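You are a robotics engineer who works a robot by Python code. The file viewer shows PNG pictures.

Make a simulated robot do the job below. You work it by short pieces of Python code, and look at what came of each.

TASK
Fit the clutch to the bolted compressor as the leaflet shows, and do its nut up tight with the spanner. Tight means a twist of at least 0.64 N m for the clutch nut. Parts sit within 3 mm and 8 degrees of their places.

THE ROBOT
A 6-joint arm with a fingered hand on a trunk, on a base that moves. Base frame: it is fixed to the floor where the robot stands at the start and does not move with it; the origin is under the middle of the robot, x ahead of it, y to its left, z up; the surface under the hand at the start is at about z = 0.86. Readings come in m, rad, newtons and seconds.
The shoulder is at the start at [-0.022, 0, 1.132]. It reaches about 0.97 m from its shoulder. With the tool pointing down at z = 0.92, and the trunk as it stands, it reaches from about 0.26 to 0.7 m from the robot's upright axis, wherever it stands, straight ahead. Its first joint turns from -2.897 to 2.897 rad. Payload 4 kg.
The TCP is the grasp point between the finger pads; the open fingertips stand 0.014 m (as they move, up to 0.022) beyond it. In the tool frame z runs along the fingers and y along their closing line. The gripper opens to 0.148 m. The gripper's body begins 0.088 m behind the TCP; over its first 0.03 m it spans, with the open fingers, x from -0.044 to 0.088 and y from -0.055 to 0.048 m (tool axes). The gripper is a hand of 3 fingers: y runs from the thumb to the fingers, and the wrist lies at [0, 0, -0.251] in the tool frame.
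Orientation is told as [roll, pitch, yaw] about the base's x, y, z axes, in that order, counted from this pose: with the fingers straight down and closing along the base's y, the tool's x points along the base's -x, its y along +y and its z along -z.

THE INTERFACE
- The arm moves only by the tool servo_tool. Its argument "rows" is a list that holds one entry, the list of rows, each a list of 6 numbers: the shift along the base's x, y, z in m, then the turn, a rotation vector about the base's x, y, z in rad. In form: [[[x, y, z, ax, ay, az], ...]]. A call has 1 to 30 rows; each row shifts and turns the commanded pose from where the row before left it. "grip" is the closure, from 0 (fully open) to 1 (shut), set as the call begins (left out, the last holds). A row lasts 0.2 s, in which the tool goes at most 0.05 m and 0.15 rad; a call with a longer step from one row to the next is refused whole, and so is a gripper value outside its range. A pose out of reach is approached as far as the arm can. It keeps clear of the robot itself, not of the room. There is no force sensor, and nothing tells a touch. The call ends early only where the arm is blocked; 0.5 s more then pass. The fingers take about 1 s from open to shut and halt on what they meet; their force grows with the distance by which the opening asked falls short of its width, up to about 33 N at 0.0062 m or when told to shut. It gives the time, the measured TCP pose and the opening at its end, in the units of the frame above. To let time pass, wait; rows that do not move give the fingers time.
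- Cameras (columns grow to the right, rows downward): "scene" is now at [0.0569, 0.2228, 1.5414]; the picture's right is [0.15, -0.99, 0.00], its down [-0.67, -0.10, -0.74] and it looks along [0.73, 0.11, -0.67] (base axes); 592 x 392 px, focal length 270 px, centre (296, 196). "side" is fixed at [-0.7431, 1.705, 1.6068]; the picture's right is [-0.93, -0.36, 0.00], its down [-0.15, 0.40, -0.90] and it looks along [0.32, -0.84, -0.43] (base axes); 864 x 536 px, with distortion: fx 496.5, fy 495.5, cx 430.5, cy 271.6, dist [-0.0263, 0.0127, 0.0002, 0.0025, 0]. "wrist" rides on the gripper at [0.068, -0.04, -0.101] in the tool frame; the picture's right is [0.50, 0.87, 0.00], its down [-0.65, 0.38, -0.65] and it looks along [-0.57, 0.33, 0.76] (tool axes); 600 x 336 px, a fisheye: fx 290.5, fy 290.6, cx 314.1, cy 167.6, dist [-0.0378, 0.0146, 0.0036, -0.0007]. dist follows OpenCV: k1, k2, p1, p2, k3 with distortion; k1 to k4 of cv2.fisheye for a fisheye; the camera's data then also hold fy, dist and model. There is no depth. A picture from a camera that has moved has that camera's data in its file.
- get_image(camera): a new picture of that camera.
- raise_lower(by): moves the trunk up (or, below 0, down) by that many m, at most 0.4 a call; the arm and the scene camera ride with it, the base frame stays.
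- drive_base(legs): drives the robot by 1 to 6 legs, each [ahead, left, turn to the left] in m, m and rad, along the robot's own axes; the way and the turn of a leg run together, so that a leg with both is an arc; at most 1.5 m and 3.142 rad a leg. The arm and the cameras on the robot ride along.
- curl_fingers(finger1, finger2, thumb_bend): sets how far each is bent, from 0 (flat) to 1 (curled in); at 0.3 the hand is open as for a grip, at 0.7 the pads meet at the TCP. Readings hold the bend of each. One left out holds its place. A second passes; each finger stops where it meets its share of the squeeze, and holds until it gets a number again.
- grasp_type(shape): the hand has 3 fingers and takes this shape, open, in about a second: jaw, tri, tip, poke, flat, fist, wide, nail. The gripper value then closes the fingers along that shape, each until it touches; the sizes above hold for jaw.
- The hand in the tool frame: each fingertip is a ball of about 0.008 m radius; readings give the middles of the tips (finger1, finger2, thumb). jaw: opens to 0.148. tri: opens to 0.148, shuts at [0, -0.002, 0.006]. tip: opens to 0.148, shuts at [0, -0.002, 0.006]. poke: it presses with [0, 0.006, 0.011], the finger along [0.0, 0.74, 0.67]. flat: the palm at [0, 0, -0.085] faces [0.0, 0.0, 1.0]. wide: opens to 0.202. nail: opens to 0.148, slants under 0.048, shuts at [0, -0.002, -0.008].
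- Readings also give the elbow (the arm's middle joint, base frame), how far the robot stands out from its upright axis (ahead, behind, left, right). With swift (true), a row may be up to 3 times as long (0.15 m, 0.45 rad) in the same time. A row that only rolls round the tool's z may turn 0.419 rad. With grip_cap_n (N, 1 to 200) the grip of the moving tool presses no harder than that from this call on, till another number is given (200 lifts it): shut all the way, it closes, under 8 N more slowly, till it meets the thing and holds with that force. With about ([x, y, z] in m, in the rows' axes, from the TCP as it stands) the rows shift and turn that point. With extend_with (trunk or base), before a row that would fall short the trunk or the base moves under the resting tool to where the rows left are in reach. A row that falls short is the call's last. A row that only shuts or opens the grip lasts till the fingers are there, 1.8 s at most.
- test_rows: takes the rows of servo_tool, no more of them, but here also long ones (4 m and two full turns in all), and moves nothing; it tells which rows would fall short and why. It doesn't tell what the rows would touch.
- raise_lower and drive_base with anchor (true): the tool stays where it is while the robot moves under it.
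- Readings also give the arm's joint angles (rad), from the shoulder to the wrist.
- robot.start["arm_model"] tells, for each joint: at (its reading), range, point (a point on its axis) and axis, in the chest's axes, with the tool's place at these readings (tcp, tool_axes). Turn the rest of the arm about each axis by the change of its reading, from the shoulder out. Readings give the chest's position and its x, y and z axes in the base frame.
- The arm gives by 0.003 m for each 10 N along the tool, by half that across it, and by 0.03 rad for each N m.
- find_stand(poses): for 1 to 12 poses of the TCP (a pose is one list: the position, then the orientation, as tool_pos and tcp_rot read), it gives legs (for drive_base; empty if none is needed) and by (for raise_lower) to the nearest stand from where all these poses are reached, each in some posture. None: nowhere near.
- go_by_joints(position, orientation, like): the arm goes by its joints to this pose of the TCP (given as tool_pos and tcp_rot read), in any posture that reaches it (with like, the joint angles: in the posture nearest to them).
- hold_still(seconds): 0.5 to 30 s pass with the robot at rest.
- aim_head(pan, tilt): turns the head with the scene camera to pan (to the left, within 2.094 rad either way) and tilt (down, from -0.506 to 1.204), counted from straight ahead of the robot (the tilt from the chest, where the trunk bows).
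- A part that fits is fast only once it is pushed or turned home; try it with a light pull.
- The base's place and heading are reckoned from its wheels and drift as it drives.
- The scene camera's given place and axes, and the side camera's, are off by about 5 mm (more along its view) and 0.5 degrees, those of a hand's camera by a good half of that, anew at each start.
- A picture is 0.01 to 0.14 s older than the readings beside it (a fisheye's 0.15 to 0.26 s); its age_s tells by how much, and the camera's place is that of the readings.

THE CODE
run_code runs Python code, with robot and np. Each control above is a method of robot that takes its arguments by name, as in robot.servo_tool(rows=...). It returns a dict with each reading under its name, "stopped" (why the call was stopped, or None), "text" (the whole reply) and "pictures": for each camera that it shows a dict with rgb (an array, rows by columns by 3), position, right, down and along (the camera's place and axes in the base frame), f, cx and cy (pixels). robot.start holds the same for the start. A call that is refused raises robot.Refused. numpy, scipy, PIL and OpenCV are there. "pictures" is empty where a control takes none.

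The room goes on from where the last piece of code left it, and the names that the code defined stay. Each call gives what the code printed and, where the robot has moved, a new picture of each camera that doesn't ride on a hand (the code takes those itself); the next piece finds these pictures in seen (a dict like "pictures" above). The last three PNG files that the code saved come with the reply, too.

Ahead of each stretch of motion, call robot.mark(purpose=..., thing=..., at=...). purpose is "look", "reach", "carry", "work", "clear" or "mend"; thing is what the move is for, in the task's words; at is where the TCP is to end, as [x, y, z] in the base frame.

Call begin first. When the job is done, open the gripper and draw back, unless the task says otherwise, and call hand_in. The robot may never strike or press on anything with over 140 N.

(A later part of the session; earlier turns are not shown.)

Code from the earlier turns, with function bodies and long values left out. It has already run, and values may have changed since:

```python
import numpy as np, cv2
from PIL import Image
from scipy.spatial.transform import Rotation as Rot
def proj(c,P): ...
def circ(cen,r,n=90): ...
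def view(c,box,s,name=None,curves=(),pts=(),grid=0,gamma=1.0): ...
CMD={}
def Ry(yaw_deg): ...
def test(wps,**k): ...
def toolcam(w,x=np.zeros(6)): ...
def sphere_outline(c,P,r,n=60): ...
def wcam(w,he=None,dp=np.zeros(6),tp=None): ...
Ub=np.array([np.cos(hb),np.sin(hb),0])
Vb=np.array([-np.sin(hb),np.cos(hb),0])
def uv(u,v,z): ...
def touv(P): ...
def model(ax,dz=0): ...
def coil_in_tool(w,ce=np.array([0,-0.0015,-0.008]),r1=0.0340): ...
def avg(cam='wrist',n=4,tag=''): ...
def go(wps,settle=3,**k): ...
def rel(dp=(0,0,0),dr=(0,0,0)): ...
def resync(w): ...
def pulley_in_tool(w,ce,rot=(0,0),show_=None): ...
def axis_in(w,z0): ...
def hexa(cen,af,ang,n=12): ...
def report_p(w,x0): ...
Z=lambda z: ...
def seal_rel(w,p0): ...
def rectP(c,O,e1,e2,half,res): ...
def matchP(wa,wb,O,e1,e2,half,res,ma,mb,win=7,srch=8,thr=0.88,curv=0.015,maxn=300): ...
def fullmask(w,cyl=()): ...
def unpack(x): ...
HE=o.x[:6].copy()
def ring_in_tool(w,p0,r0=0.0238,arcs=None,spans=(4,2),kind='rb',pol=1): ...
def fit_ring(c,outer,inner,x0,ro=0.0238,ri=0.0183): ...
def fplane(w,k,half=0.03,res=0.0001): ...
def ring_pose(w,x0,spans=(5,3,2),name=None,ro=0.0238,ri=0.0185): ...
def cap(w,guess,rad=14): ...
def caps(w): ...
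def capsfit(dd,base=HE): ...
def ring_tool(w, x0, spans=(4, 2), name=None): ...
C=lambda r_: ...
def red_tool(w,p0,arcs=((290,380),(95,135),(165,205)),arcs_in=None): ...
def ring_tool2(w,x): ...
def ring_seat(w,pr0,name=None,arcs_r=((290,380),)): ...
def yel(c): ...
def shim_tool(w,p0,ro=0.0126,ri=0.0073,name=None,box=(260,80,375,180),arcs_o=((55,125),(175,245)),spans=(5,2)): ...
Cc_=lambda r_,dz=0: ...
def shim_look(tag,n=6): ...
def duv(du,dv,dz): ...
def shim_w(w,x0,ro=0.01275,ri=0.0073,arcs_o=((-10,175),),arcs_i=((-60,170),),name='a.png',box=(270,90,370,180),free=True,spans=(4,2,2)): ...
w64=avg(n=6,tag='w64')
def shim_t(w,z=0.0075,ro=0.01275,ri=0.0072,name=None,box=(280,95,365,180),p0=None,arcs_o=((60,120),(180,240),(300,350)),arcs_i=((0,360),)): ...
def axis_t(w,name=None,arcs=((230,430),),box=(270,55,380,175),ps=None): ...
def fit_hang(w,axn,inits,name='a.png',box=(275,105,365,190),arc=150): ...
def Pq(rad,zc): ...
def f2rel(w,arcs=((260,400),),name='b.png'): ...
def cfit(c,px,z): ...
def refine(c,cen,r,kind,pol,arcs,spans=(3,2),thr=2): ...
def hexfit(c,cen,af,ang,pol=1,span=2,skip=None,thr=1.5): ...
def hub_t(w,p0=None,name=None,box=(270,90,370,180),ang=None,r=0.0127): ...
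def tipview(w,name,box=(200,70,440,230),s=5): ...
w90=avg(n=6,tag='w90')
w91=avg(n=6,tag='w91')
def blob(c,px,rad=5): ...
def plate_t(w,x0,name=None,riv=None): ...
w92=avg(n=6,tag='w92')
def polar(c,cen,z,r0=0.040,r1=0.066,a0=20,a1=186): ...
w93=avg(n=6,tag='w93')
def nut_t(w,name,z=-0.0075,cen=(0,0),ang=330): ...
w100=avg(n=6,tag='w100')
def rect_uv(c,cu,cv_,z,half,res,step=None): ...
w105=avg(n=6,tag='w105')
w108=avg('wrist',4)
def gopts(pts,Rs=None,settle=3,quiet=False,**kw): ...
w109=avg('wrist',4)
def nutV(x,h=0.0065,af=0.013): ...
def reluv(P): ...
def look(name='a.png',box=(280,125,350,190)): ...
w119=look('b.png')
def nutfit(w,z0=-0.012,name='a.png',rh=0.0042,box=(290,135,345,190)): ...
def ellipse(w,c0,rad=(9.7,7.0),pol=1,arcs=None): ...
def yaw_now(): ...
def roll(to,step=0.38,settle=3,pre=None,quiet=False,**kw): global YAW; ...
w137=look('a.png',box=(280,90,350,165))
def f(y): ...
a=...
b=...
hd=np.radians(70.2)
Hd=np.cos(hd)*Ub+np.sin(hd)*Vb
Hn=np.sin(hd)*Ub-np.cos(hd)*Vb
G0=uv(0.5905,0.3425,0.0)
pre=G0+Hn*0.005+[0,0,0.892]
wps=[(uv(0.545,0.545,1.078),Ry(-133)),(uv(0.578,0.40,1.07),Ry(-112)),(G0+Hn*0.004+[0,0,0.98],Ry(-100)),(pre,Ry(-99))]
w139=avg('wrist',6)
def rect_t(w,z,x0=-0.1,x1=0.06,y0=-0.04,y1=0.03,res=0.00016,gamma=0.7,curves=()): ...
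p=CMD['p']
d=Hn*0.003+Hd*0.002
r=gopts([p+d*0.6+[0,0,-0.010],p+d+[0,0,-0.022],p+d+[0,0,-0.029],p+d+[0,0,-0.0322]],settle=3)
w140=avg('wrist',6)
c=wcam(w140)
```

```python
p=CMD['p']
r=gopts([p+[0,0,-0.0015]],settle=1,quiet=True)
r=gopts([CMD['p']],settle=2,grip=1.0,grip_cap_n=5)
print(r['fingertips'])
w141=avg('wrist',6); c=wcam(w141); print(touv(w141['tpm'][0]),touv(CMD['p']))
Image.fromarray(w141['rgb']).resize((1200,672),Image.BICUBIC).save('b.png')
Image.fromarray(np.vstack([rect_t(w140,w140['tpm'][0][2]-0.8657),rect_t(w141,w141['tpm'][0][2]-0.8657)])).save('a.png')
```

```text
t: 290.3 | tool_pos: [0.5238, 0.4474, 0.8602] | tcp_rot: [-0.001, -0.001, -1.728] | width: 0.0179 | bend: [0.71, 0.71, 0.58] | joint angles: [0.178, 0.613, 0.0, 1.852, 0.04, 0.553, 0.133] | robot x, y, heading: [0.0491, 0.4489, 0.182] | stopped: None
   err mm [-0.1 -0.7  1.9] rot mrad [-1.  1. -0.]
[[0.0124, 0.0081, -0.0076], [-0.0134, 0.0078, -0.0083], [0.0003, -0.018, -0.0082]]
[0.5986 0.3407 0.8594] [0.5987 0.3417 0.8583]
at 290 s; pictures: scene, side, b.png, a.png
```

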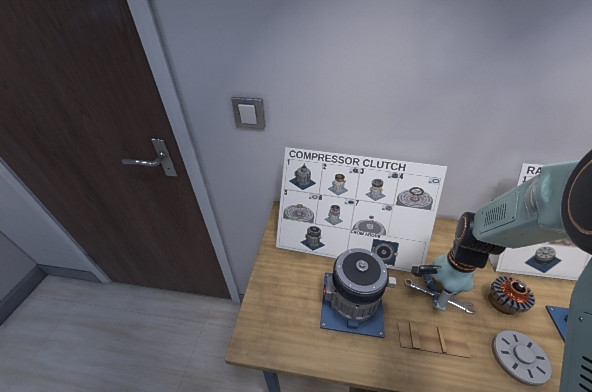

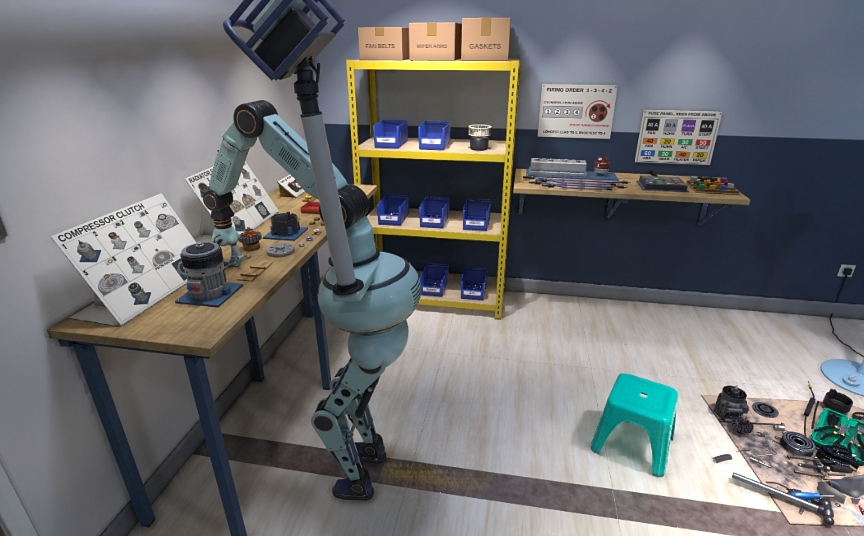

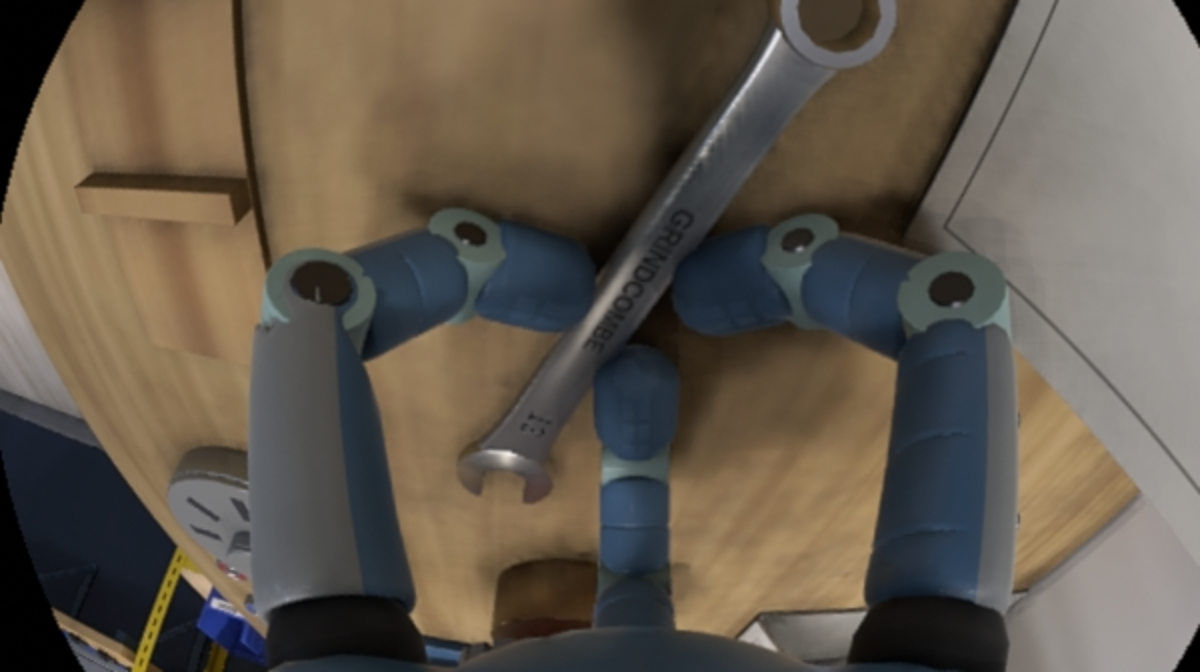

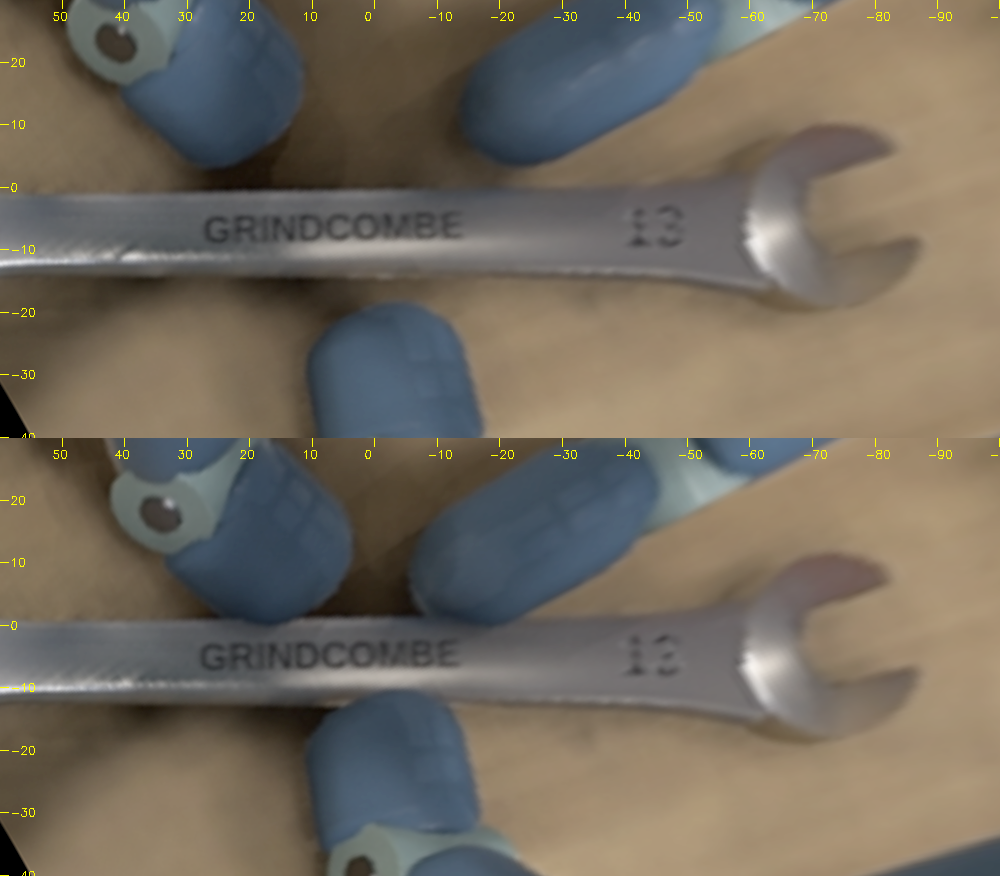

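```python
u0,v0=touv(CMD['p'])[:2]
tgt=uv(0.5058,0.3893,0.8716)
robot.mark(purpose='carry',thing='spanner',at=list(map(float,tgt)))
pts=[uv(u0,v0,0.8663),uv(u0-0.002,v0+0.001,0.8743),uv(0.580,0.351,0.880),uv(0.555,0.364,0.881),uv(0.530,0.377,0.881),uv(0.511,0.3865,0.881),uv(0.506,0.3893,0.878),tgt]
Rs=[None,Ry(-98.5),Ry(-95),Ry(-90),Ry(-85),Ry(-80.5),Ry(-79.2),Ry(-79.2)]
r=gopts(pts,Rs,settle=3); YAW=-79.2
print(r['fingertips'])
w142=avg('wrist',6); c=wcam(w142); print(touv(w142['tpm'][0]),touv(CMD['p']))
Image.fromarray(w142['rgb']).resize((1200,672),Image.BICUBIC).save('b.png')
Image.fromarray(np.vstack([rect_t(w141,w141['tpm'][0][2]-0.8657),rect_t(w142,w141['tpm'][0][2]-0.8657)])).save('a.png')
```

```text
t: 292.7 | tool_pos: [0.4222, 0.4778, 0.8722] | tcp_rot: [0.002, 0.0, -1.384] | width: 0.0 | bend: [0.75, 0.74, 0.63] | joint angles: [0.099, 0.436, 0.0, 2.203, 0.033, 0.377, -0.133] | robot x, y, heading: [0.0491, 0.4489, 0.182] | stopped: None
   err mm [-1.5  0.4  0.6] rot mrad [ 0. -2. -2.]
[[0.0057, 0.0033, -0.0072], [-0.0064, 0.0027, -0.006], [0.0003, -0.0078, -0.0088]]
[0.5045 0.389  0.8725] [0.5058 0.3893 0.8716]
at 293 s; pictures: scene, side, b.png, a.png
```

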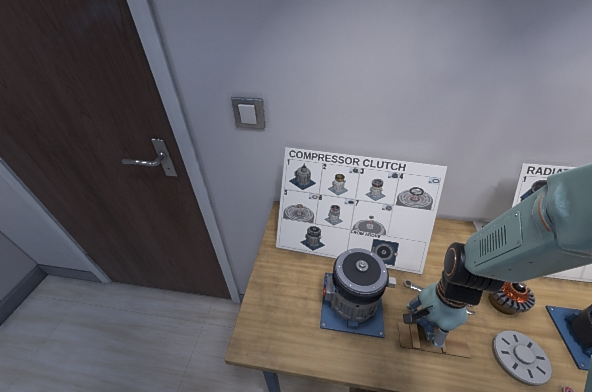

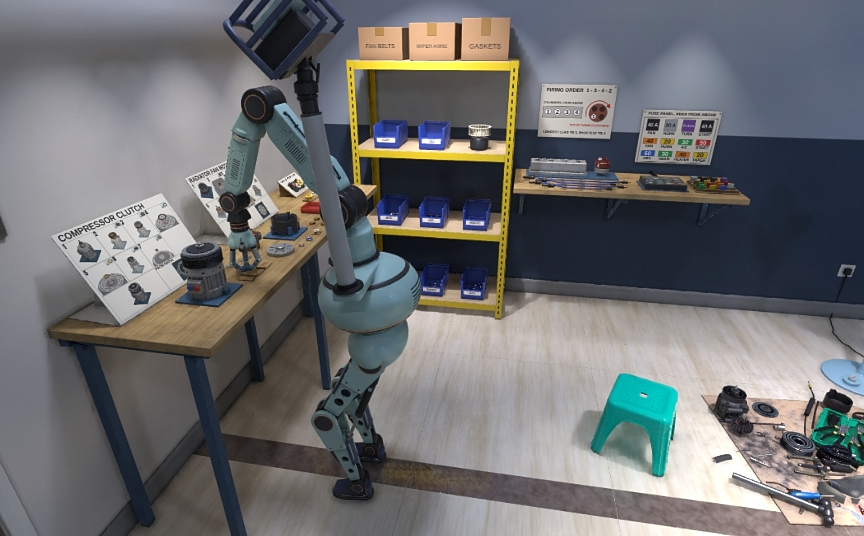

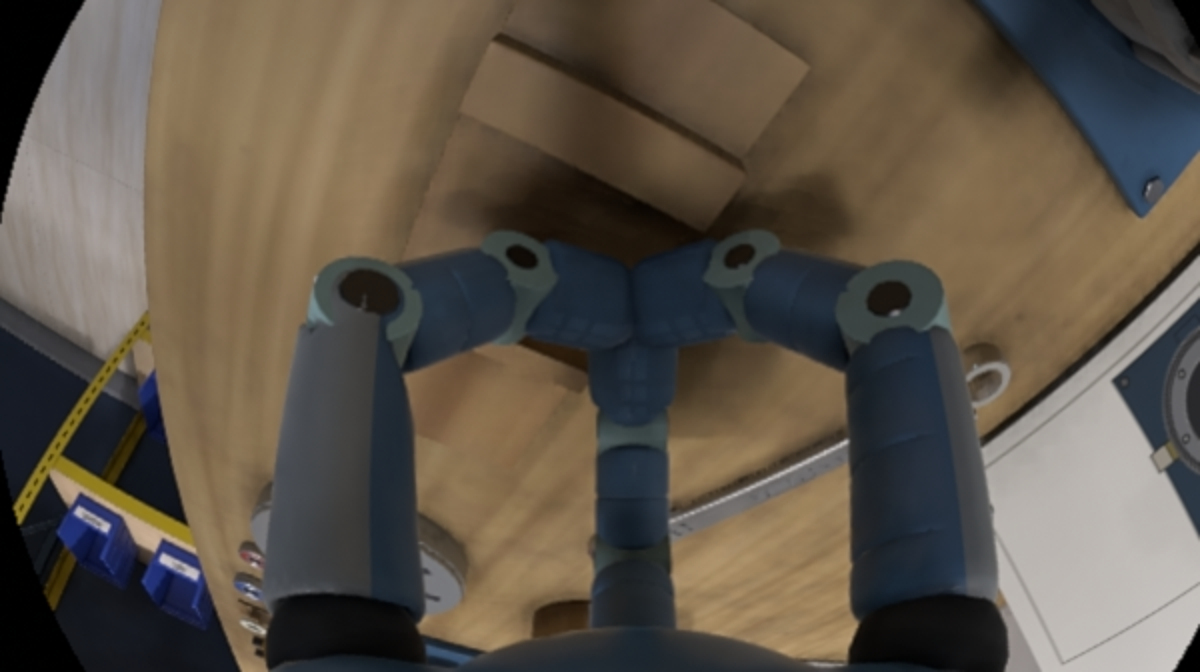

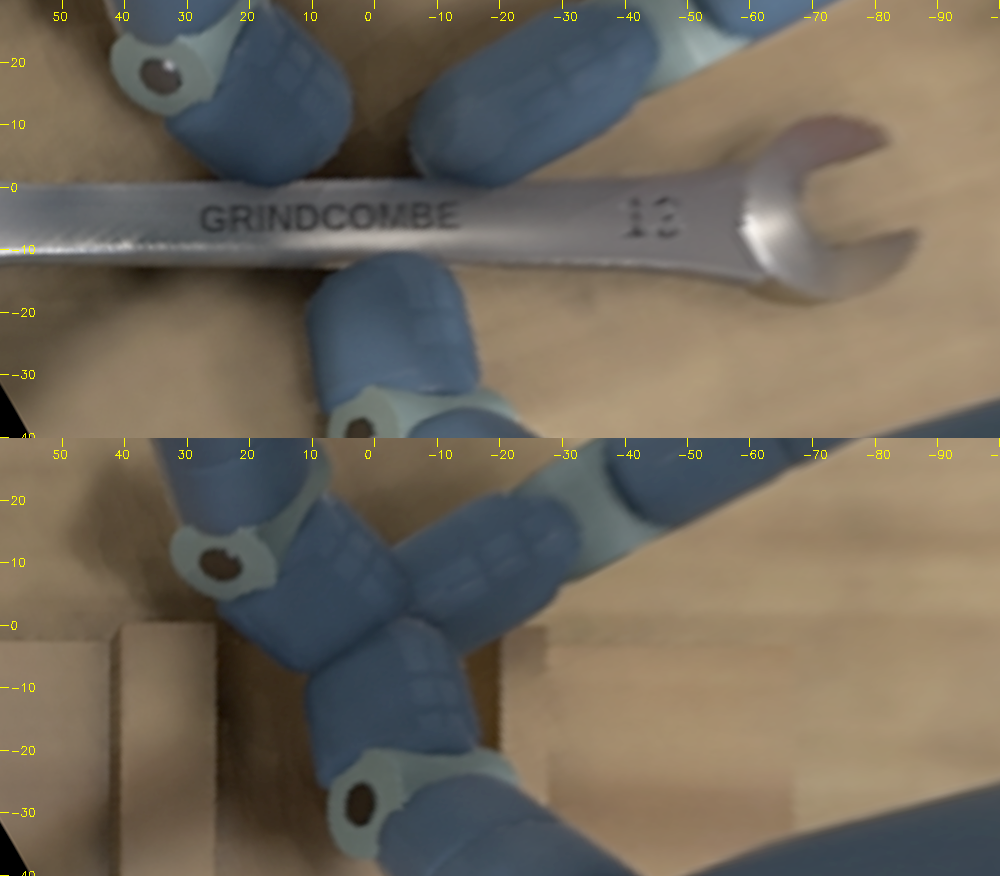

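```python
for w in (w90,w91,w92,w93):
    try: plate_t(w,[0,0,-0.008,0,0],None); print('   tips',w['tips'])
    except Exception as ex: print(ex)
print([ (j['at'],j['range']) for j in robot.start['arm_model']['joints']] if 'joints' in robot.start['arm_model'] else robot.start['arm_model'])
c=wcam(w142)
Image.fromarray(rect_uv(c,0.57,0.36,0.865,0.11,0.00022)).save('a.png')
ims=[rect_uv(wcam(w),0.615,0.412,0.867,0.02,0.0001) for w in (w139,w140,w141,w109,w119,w142)]
Image.fromarray(np.vstack([np.hstack(ims[:3]),np.hstack(ims[3:])])).save('b.png')
```

```text
plate in tool [ 0.0002 -0.0004 -0.0097] tilt deg [0.42 0.24] 0.24 29 41
   tips [[0.0154, 0.0089, -0.008], [-0.0147, 0.0095, -0.0093], [0.0002, -0.0187, -0.0093]]
plate in tool [-0.     -0.0009 -0.0107] tilt deg [0.21 0.  ] 0.21 29 39
   tips [[0.0136, 0.0077, -0.0088], [-0.0145, 0.0077, -0.0085], [-0.0006, -0.0173, -0.0093]]
plate in tool [ 0.0002 -0.0007 -0.0101] tilt deg [1.03 0.44] 0.25 29 39
   tips [[0.0145, 0.0082, -0.0091], [-0.0145, 0.0077, -0.0085], [-0.0006, -0.0173, -0.0093]]
plate in tool [ 0.0003 -0.0007 -0.0101] tilt deg [0.43 0.35] 0.2 29 39
   tips [[0.0145, 0.0082, -0.0091], [-0.0145, 0.0077, -0.0085], [-0.0006, -0.0173, -0.0093]]
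{'at': [0.20071, 0.00559, 0.0, 1.72002, 0.02583, 1.29242, -1.77727], 'range': [[-2.86234, 2.86234], [-1.46608, 2.05949], [0.0, 0.0], [0.03491, 2.56563], [-2.86234, 2.86234], [-2.00713, 2.00713], [-3.00197, 3.00197]], 'point': [[0.03, 0.0, -0.1675], [0.03, 0.0, 0.0], [0.0306, -0.0001, 0.1123], [0.0693, -0.008, 0.3742], [0.1821, -0.0309, 0.3947], [0.4096, -0.0772, 0.3585], [0.4185, -0.0772, 0.2891]], 'axis': [[0.0, 0.0, -1.0], [0.1993, 0.9799, 0.0], [0.0, 0.0, 0.0], [0.1993, 0.9799, 0.0], [0.9682, -0.1969, -0.1541], [0.2032, 0.9788, 0.0256], [0.1258, -0.0002, -0.9921]], 'slides': [False, False, False, False, False, False, False], 'tcp': [0.4412, -0.0773, 0.1098], 'tool_axes': [[-0.9921, -0.0002, -0.1258], [-0.0002, 1.0, -0.0002], [0.1258, -0.0002, -0.9921]]}
at 293 s; pictures: a.png, b.png
```

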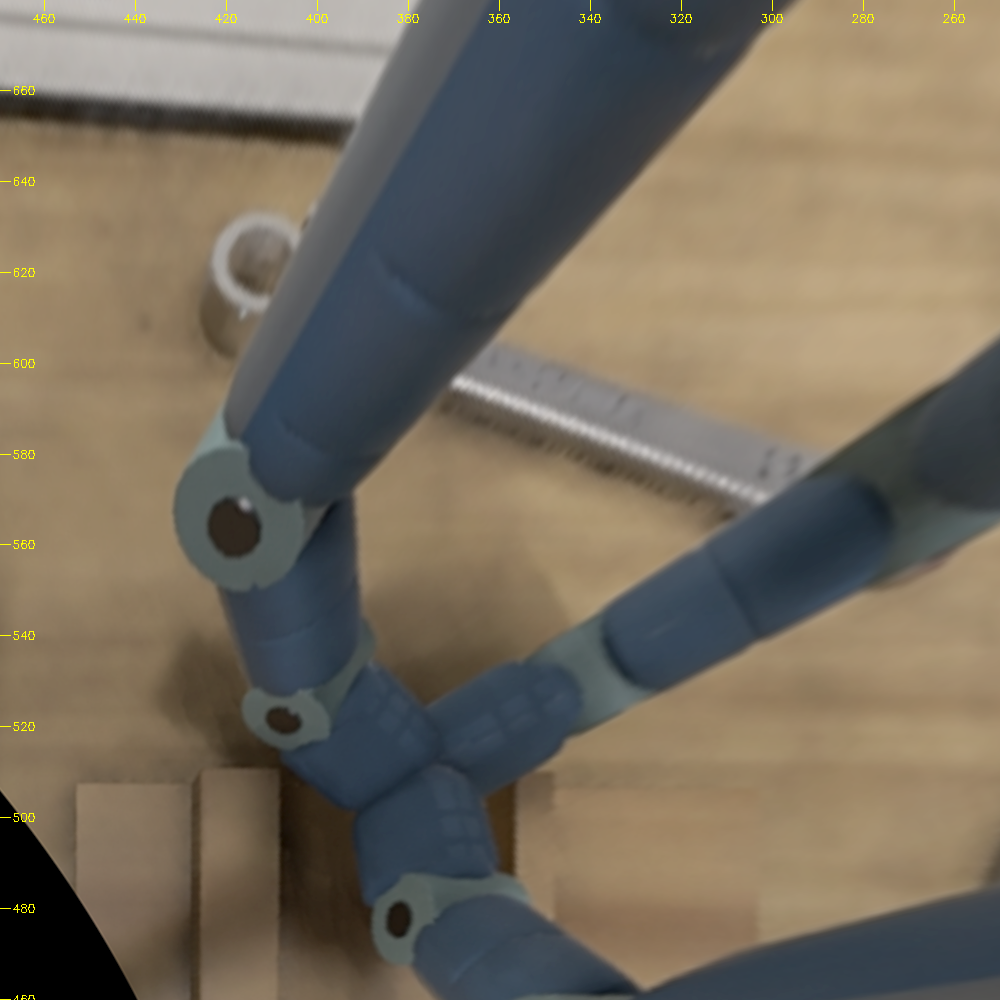

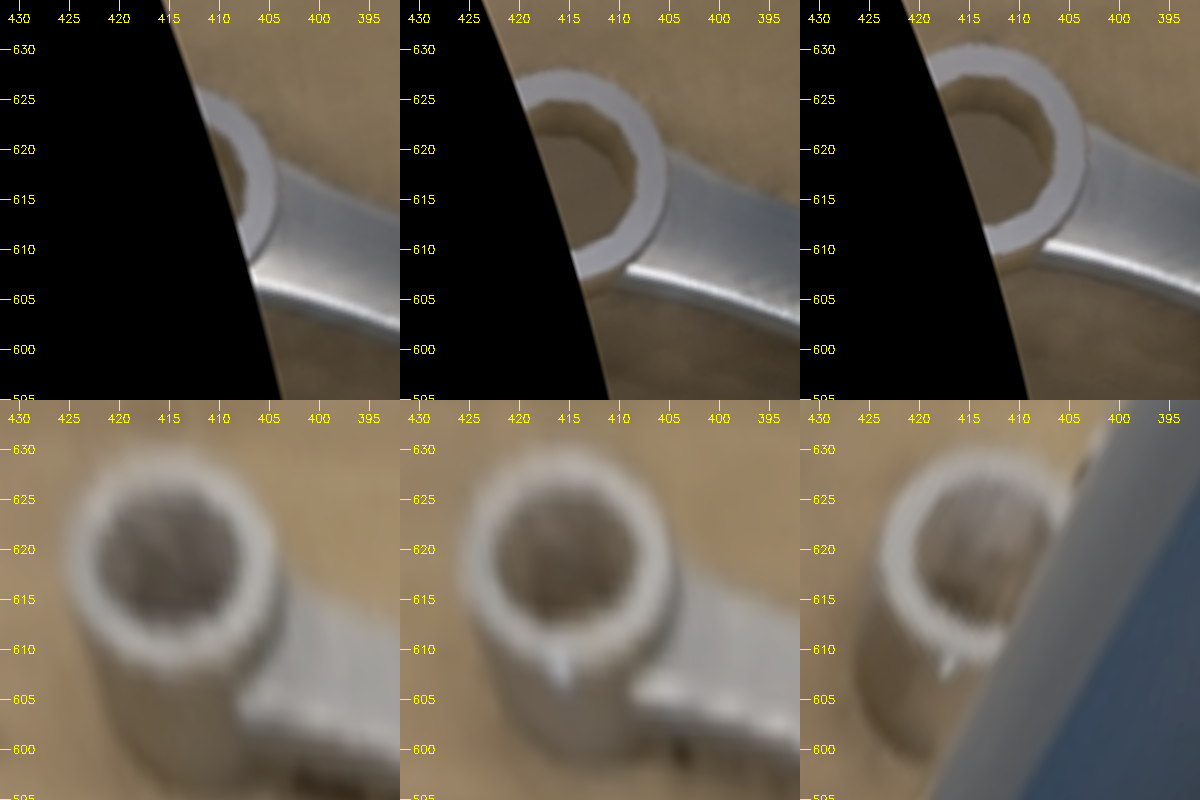

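```python
RG=uv(0.620,0.414,0.0)
robot.mark(purpose='mend',thing='spanner',at=list(map(float,RG+[0,0,0.860])))
wps=[(uv(0.510,0.389,0.893),Ry(-66)),(uv(0.550,0.395,0.905),Ry(-15)),(uv(0.598,0.407,0.900),Ry(32)),(uv(0.6185,0.4135,0.882),Ry(42))]
print(test(wps))
print(test(wps+[(uv(0.5014,0.371,0.876),Ry(80))]))
r=go(wps,v=0.035,w=0.145,grip=0.79); YAW=42
print(r['fingertips'])
w143=avg('wrist',6); c=wcam(w143); print(touv(w143['tpm'][0]),touv(CMD['p']))
Image.fromarray(w143['rgb']).resize((1200,672),Image.BICUBIC).save('b.png')
Image.fromarray(rect_uv(c,0.62,0.41,0.868,0.04,0.0001)).save('a.png')
```

```text
every row is in reach
fingertips at the last pose, as now bent (base frame): [[0.522, 0.521, 0.889], [0.531, 0.529, 0.889], [0.534, 0.517, 0.89]]
None
every row is in reach
fingertips at the last pose, as now bent (base frame): [[0.418, 0.453, 0.883], [0.42, 0.465, 0.883], [0.43, 0.457, 0.884]]
None
t: 296.6 | tool_pos: [0.5291, 0.5243, 0.8821] | tcp_rot: [0.003, -0.003, 0.728] | width: 0.0301 | bend: [0.66, 0.66, 0.55] | joint angles: [0.031, 0.581, 0.0, 1.813, 0.016, 0.621, -2.157] | robot x, y, heading: [0.0491, 0.4489, 0.182] | stopped: None
   err mm [-0.7  2.   0.1] rot mrad [ 4. -0. -5.]
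[[0.0199, 0.0114, -0.0076], [-0.0194, 0.0115, -0.0088], [-0.0007, -0.024, -0.0072]]
[0.6173 0.4148 0.883 ] [0.6185 0.4135 0.882 ]
at 297 s; pictures: scene, side, b.png, a.png
```

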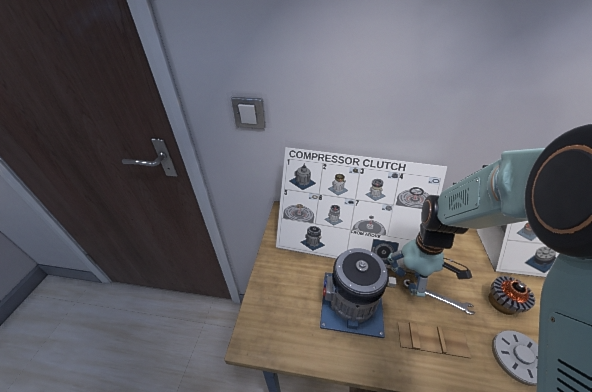

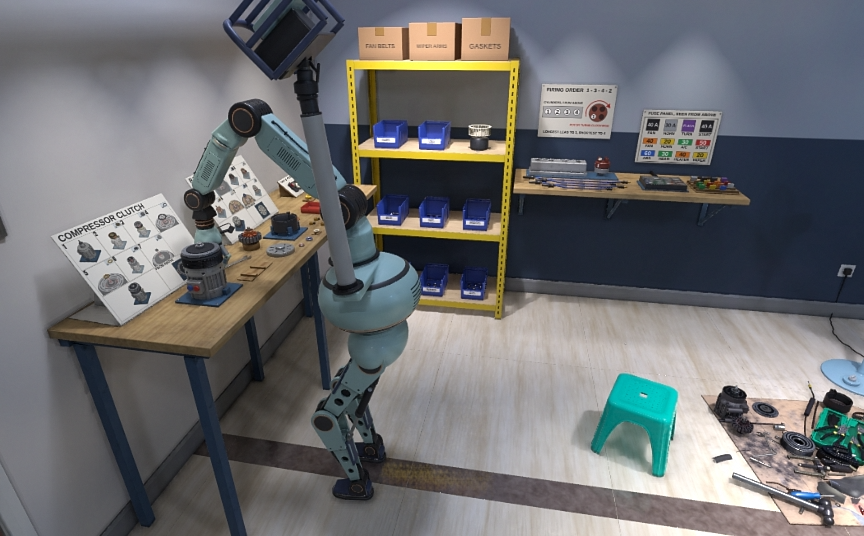

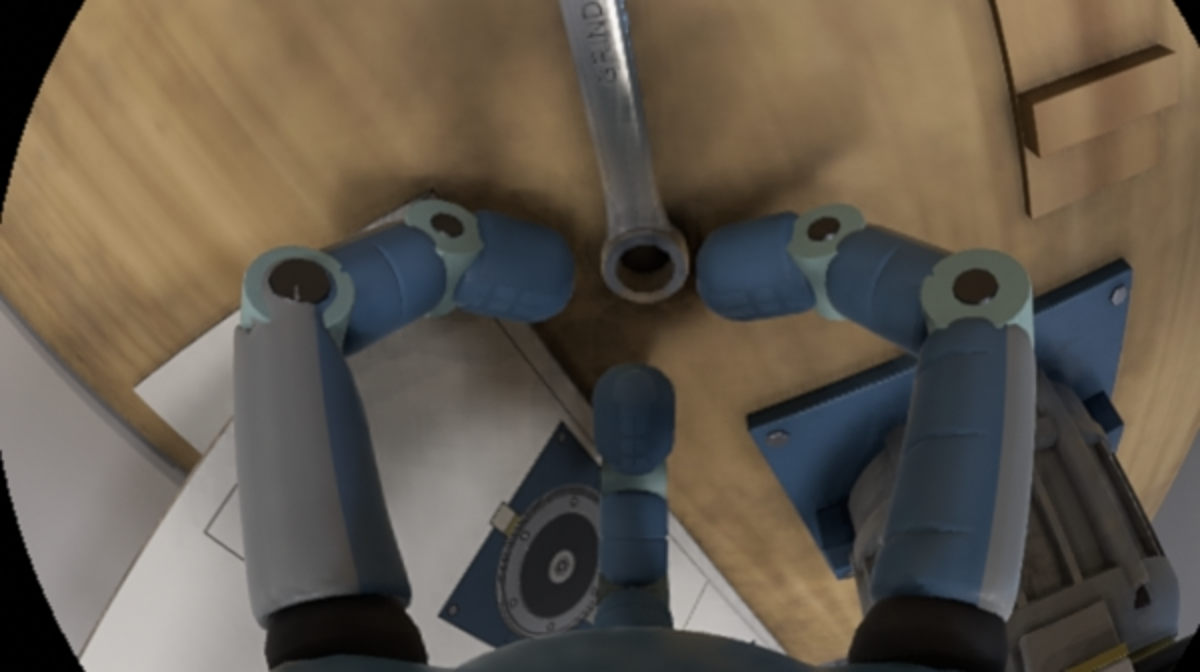

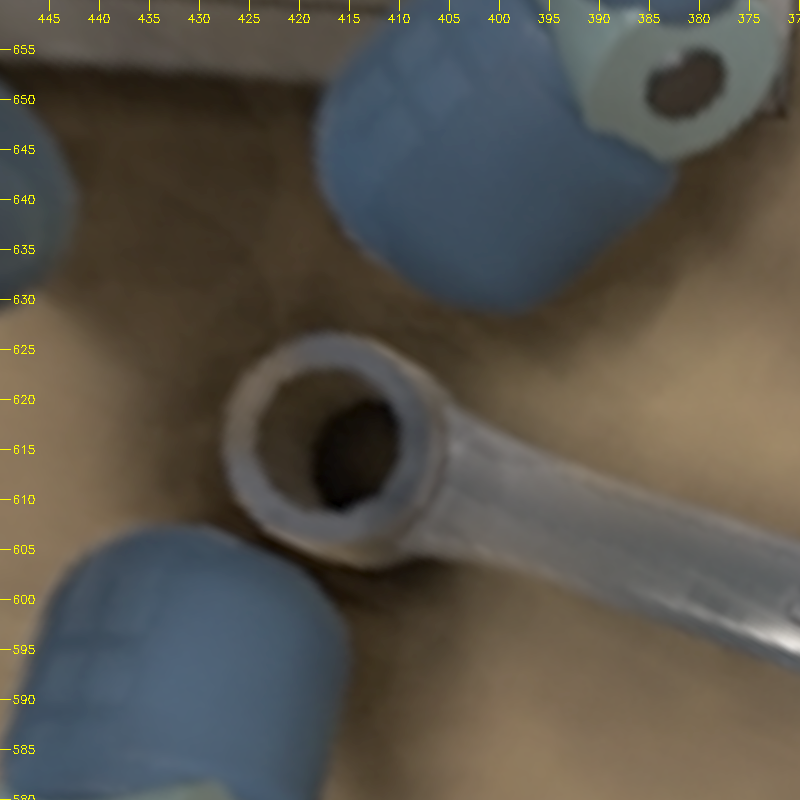

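```python
p=CMD['p']; d=duv(-1.2,1.6,0)
r=gopts([p+d*0.7+[0,0,-0.009],p+d+[0,0,-0.018],p+d+[0,0,-0.0228]],settle=3)
print(r['fingertips'])
w144=avg('wrist',6); c=wcam(w144); print(touv(w144['tpm'][0]),touv(CMD['p']))
Image.fromarray(w144['rgb']).resize((1200,672),Image.BICUBIC).save('b.png')
Image.fromarray(rect_t(w144,w144['tpm'][0][2]-0.8685,-0.035,0.06,-0.045,0.035,0.0001,curves=[circ((0,0,0),0.0104,60)])).save('a.png')
```

```text
t: 297.9 | tool_pos: [0.5271, 0.5238, 0.8594] | tcp_rot: [0.003, -0.003, 0.728] | width: 0.0302 | bend: [0.66, 0.66, 0.55] | joint angles: [0.03, 0.627, 0.0, 1.813, 0.016, 0.576, -2.155] | robot x, y, heading: [0.0491, 0.4489, 0.182] | stopped: None
   err mm [-1.2  0.1  0.2] rot mrad [ 4. -0. -5.]
[[0.0199, 0.0114, -0.0076], [-0.0194, 0.0115, -0.0088], [-0.0007, -0.024, -0.0072]]
[0.6159 0.4157 0.8598] [0.6173 0.4151 0.8592]
at 298 s; pictures: scene, side, b.png, a.png
```

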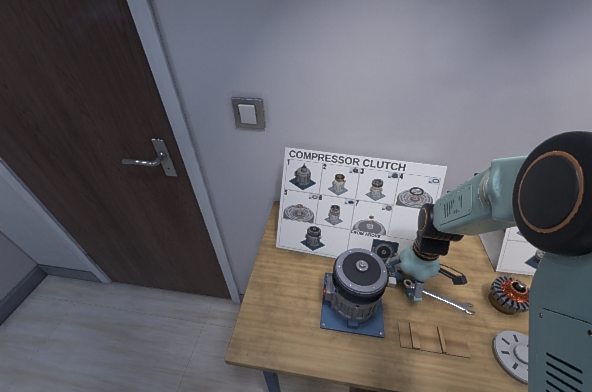

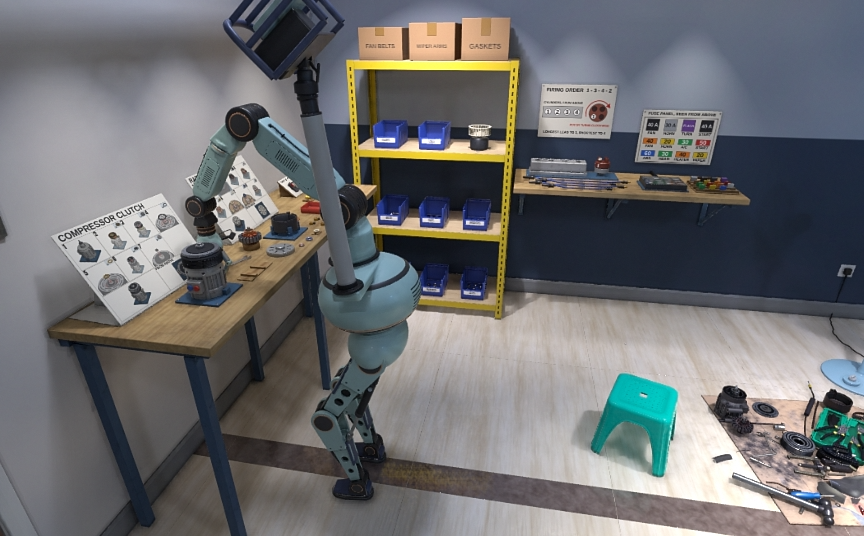

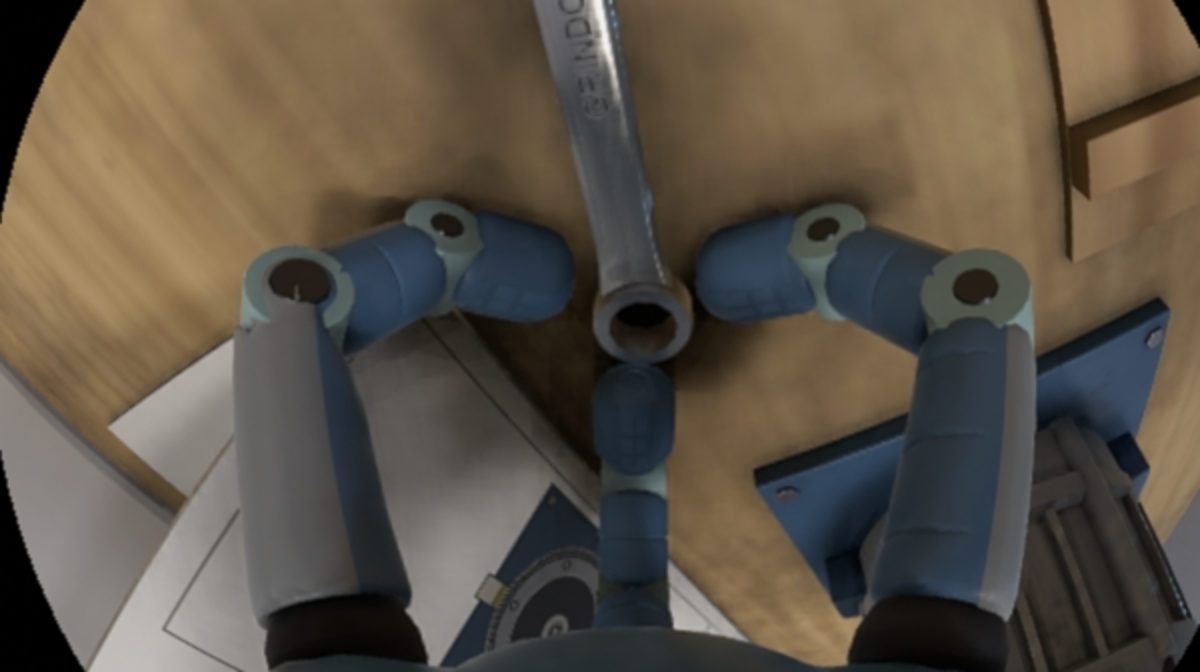

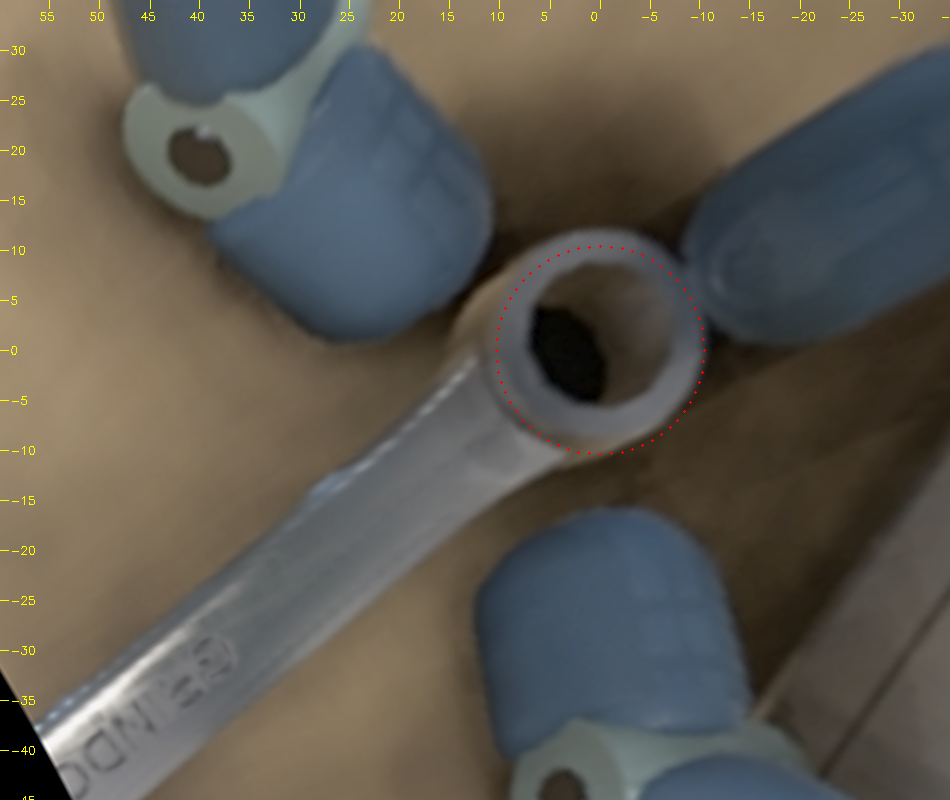

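```python
r=gopts([CMD['p']],settle=2,grip=1.0,grip_cap_n=6)
print(r['fingertips'])
w145=avg('wrist',6); c=wcam(w145); print(touv(w145['tpm'][0]),touv(CMD['p']))
Image.fromarray(rect_t(w145,-0.0087,-0.035,0.06,-0.045,0.035,0.0001,curves=[circ((0,0,0),0.0104,60)])).save('a.png')
```

```text
t: 299.1 | tool_pos: [0.5272, 0.5238, 0.8591] | tcp_rot: [0.003, -0.003, 0.728] | width: 0.0185 | bend: [0.71, 0.71, 0.58] | joint angles: [0.03, 0.627, 0.0, 1.813, 0.016, 0.574, -2.155] | robot x, y, heading: [0.0491, 0.449, 0.182] | stopped: None
   err mm [-1.1  0.1 -0.1] rot mrad [ 4. -0. -5.]
[[0.0147, 0.0083, -0.0077], [-0.0142, 0.0062, -0.0091], [0.0001, -0.0172, -0.0086]]
[0.616  0.4157 0.8594] [0.6173 0.4151 0.8592]
at 299 s; pictures: scene, side, a.png
```

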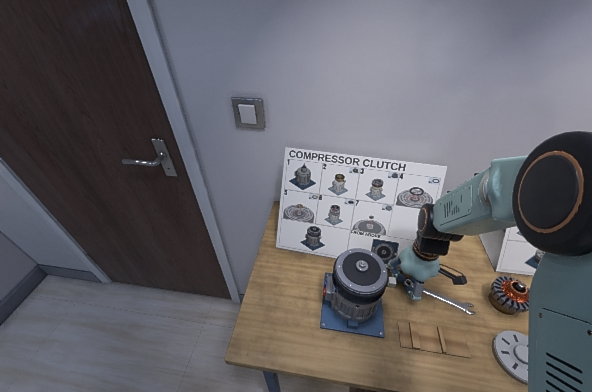

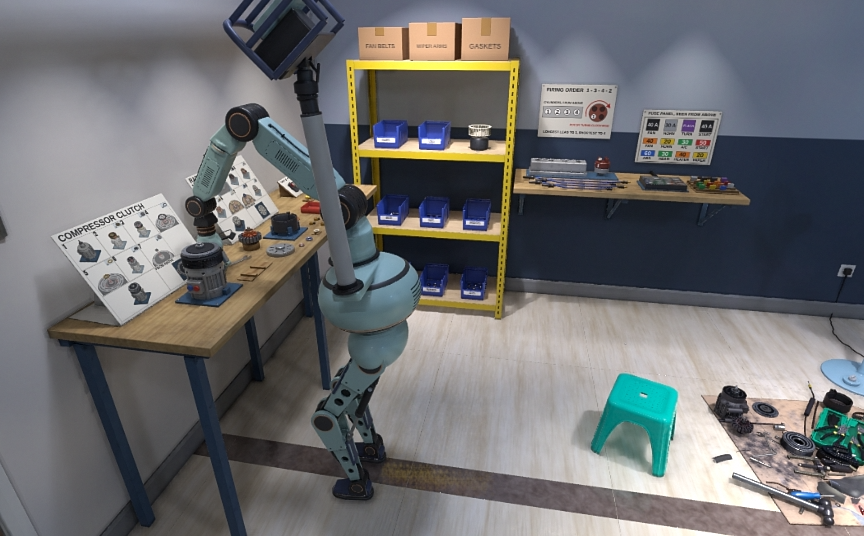

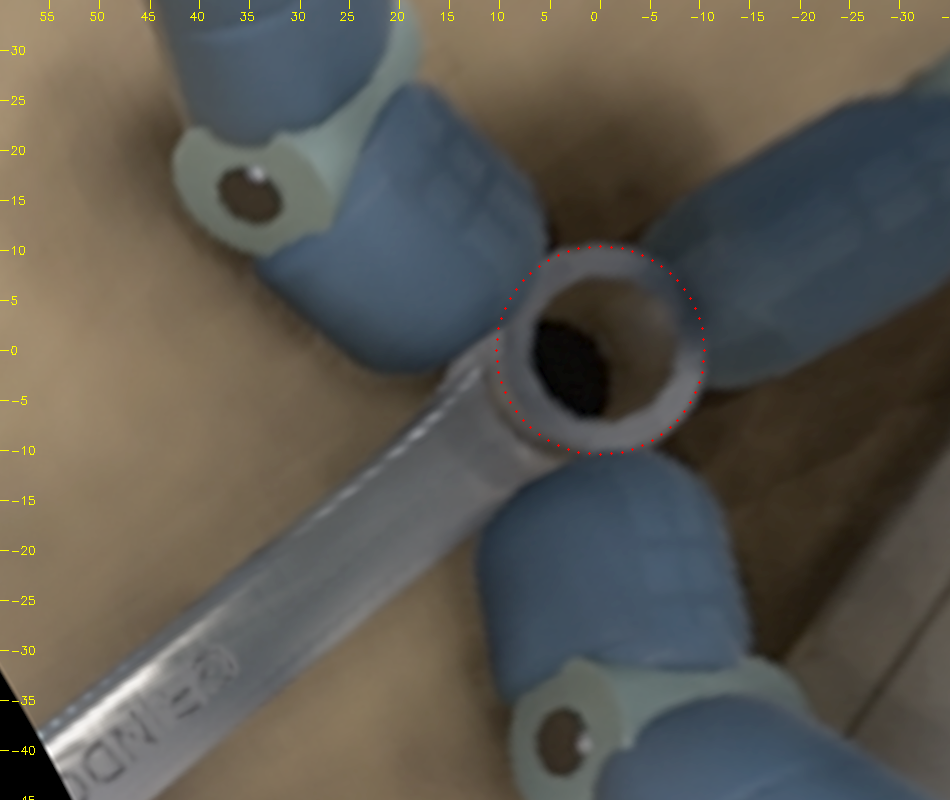

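```python
def bdir(deg): return np.cos(np.radians(deg))*Ub+np.sin(np.radians(deg))*Vb
def tilted(yaw,psi,deg):
    """hand at yaw, leaned so that the end toward bench azimuth psi is up by deg"""
    ax=np.cross(bdir(psi),[0,0,1.]); return Rot.from_rotvec(ax*np.radians(deg)).as_matrix()@Ry(yaw)
u0,v0=touv(CMD['p'])[:2]; u1,v1=0.5005,0.3712
prof=[(0,0.005),(0.03,0.011),(0.14,0.016),(0.32,0.0178),(0.52,0.0178),(0.72,0.0178),(0.88,0.0178),(0.98,0.017),(1,0.0132)]
pts=[];Rs=[]
for s,h in prof:
    yw=42+38*s; pts.append(uv(u0+(u1-u0)*s,v0+(v1-v0)*s,0.8594+h)); Rs.append(tilted(yw,yw+28.2,np.degrees(np.arcsin(h/0.161))))
print(test(list(zip(pts,Rs))))
robot.mark(purpose='mend',thing='spanner',at=list(map(float,pts[-1])))
r=gopts(pts,Rs,settle=3); YAW=80
print(r['fingertips'])
w146=avg('wrist',6); c=wcam(w146); print(touv(w146['tpm'][0]),touv(CMD['p']))
Image.fromarray(w146['rgb']).resize((1200,672),Image.BICUBIC).save('b.png')
Image.fromarray(rect_t(w146,-0.0087,-0.035,0.06,-0.045,0.035,0.0001,curves=[circ((0,0,0),0.0104,60)])).save('a.png')
```

```text
would fall short: row 3 (row 3: joint 6 at its end (1 is at the shoulder); short by 0.023 m and 0.122 rad; no clear posture reaches the last pose from here; it does with the base 0.1 m ahead and 0.0 to the left; it does with the tool turned by [-0.052, -0.262, -0.017] rad about the base axes; with extend_with the robot looks for a place from which the rows are in reach)
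fingertips at the last pose, as now bent (base frame): [[0.411, 0.446, 0.88], [0.417, 0.473, 0.883], [0.438, 0.455, 0.881]]
None
t: 300.9 | tool_pos: [0.4413, 0.4743, 0.878] | tcp_rot: [0.071, -0.066, 1.255] | width: 0.0187 | bend: [0.71, 0.71, 0.58] | joint angles: [0.168, 0.464, 0.0, 2.105, 0.223, 0.503, -3.009] | robot x, y, heading: [0.0491, 0.449, 0.182] | stopped: None
   err mm [19.5 15.7  5.4] rot mrad [   7.   18. -138.]
[[0.0147, 0.0083, -0.0077], [-0.0142, 0.0062, -0.0091], [0.0001, -0.0172, -0.0086]]
[0.5226 0.3827 0.8777] [0.5005 0.3712 0.8726]
at 301 s; pictures: scene, side, b.png, a.png
```

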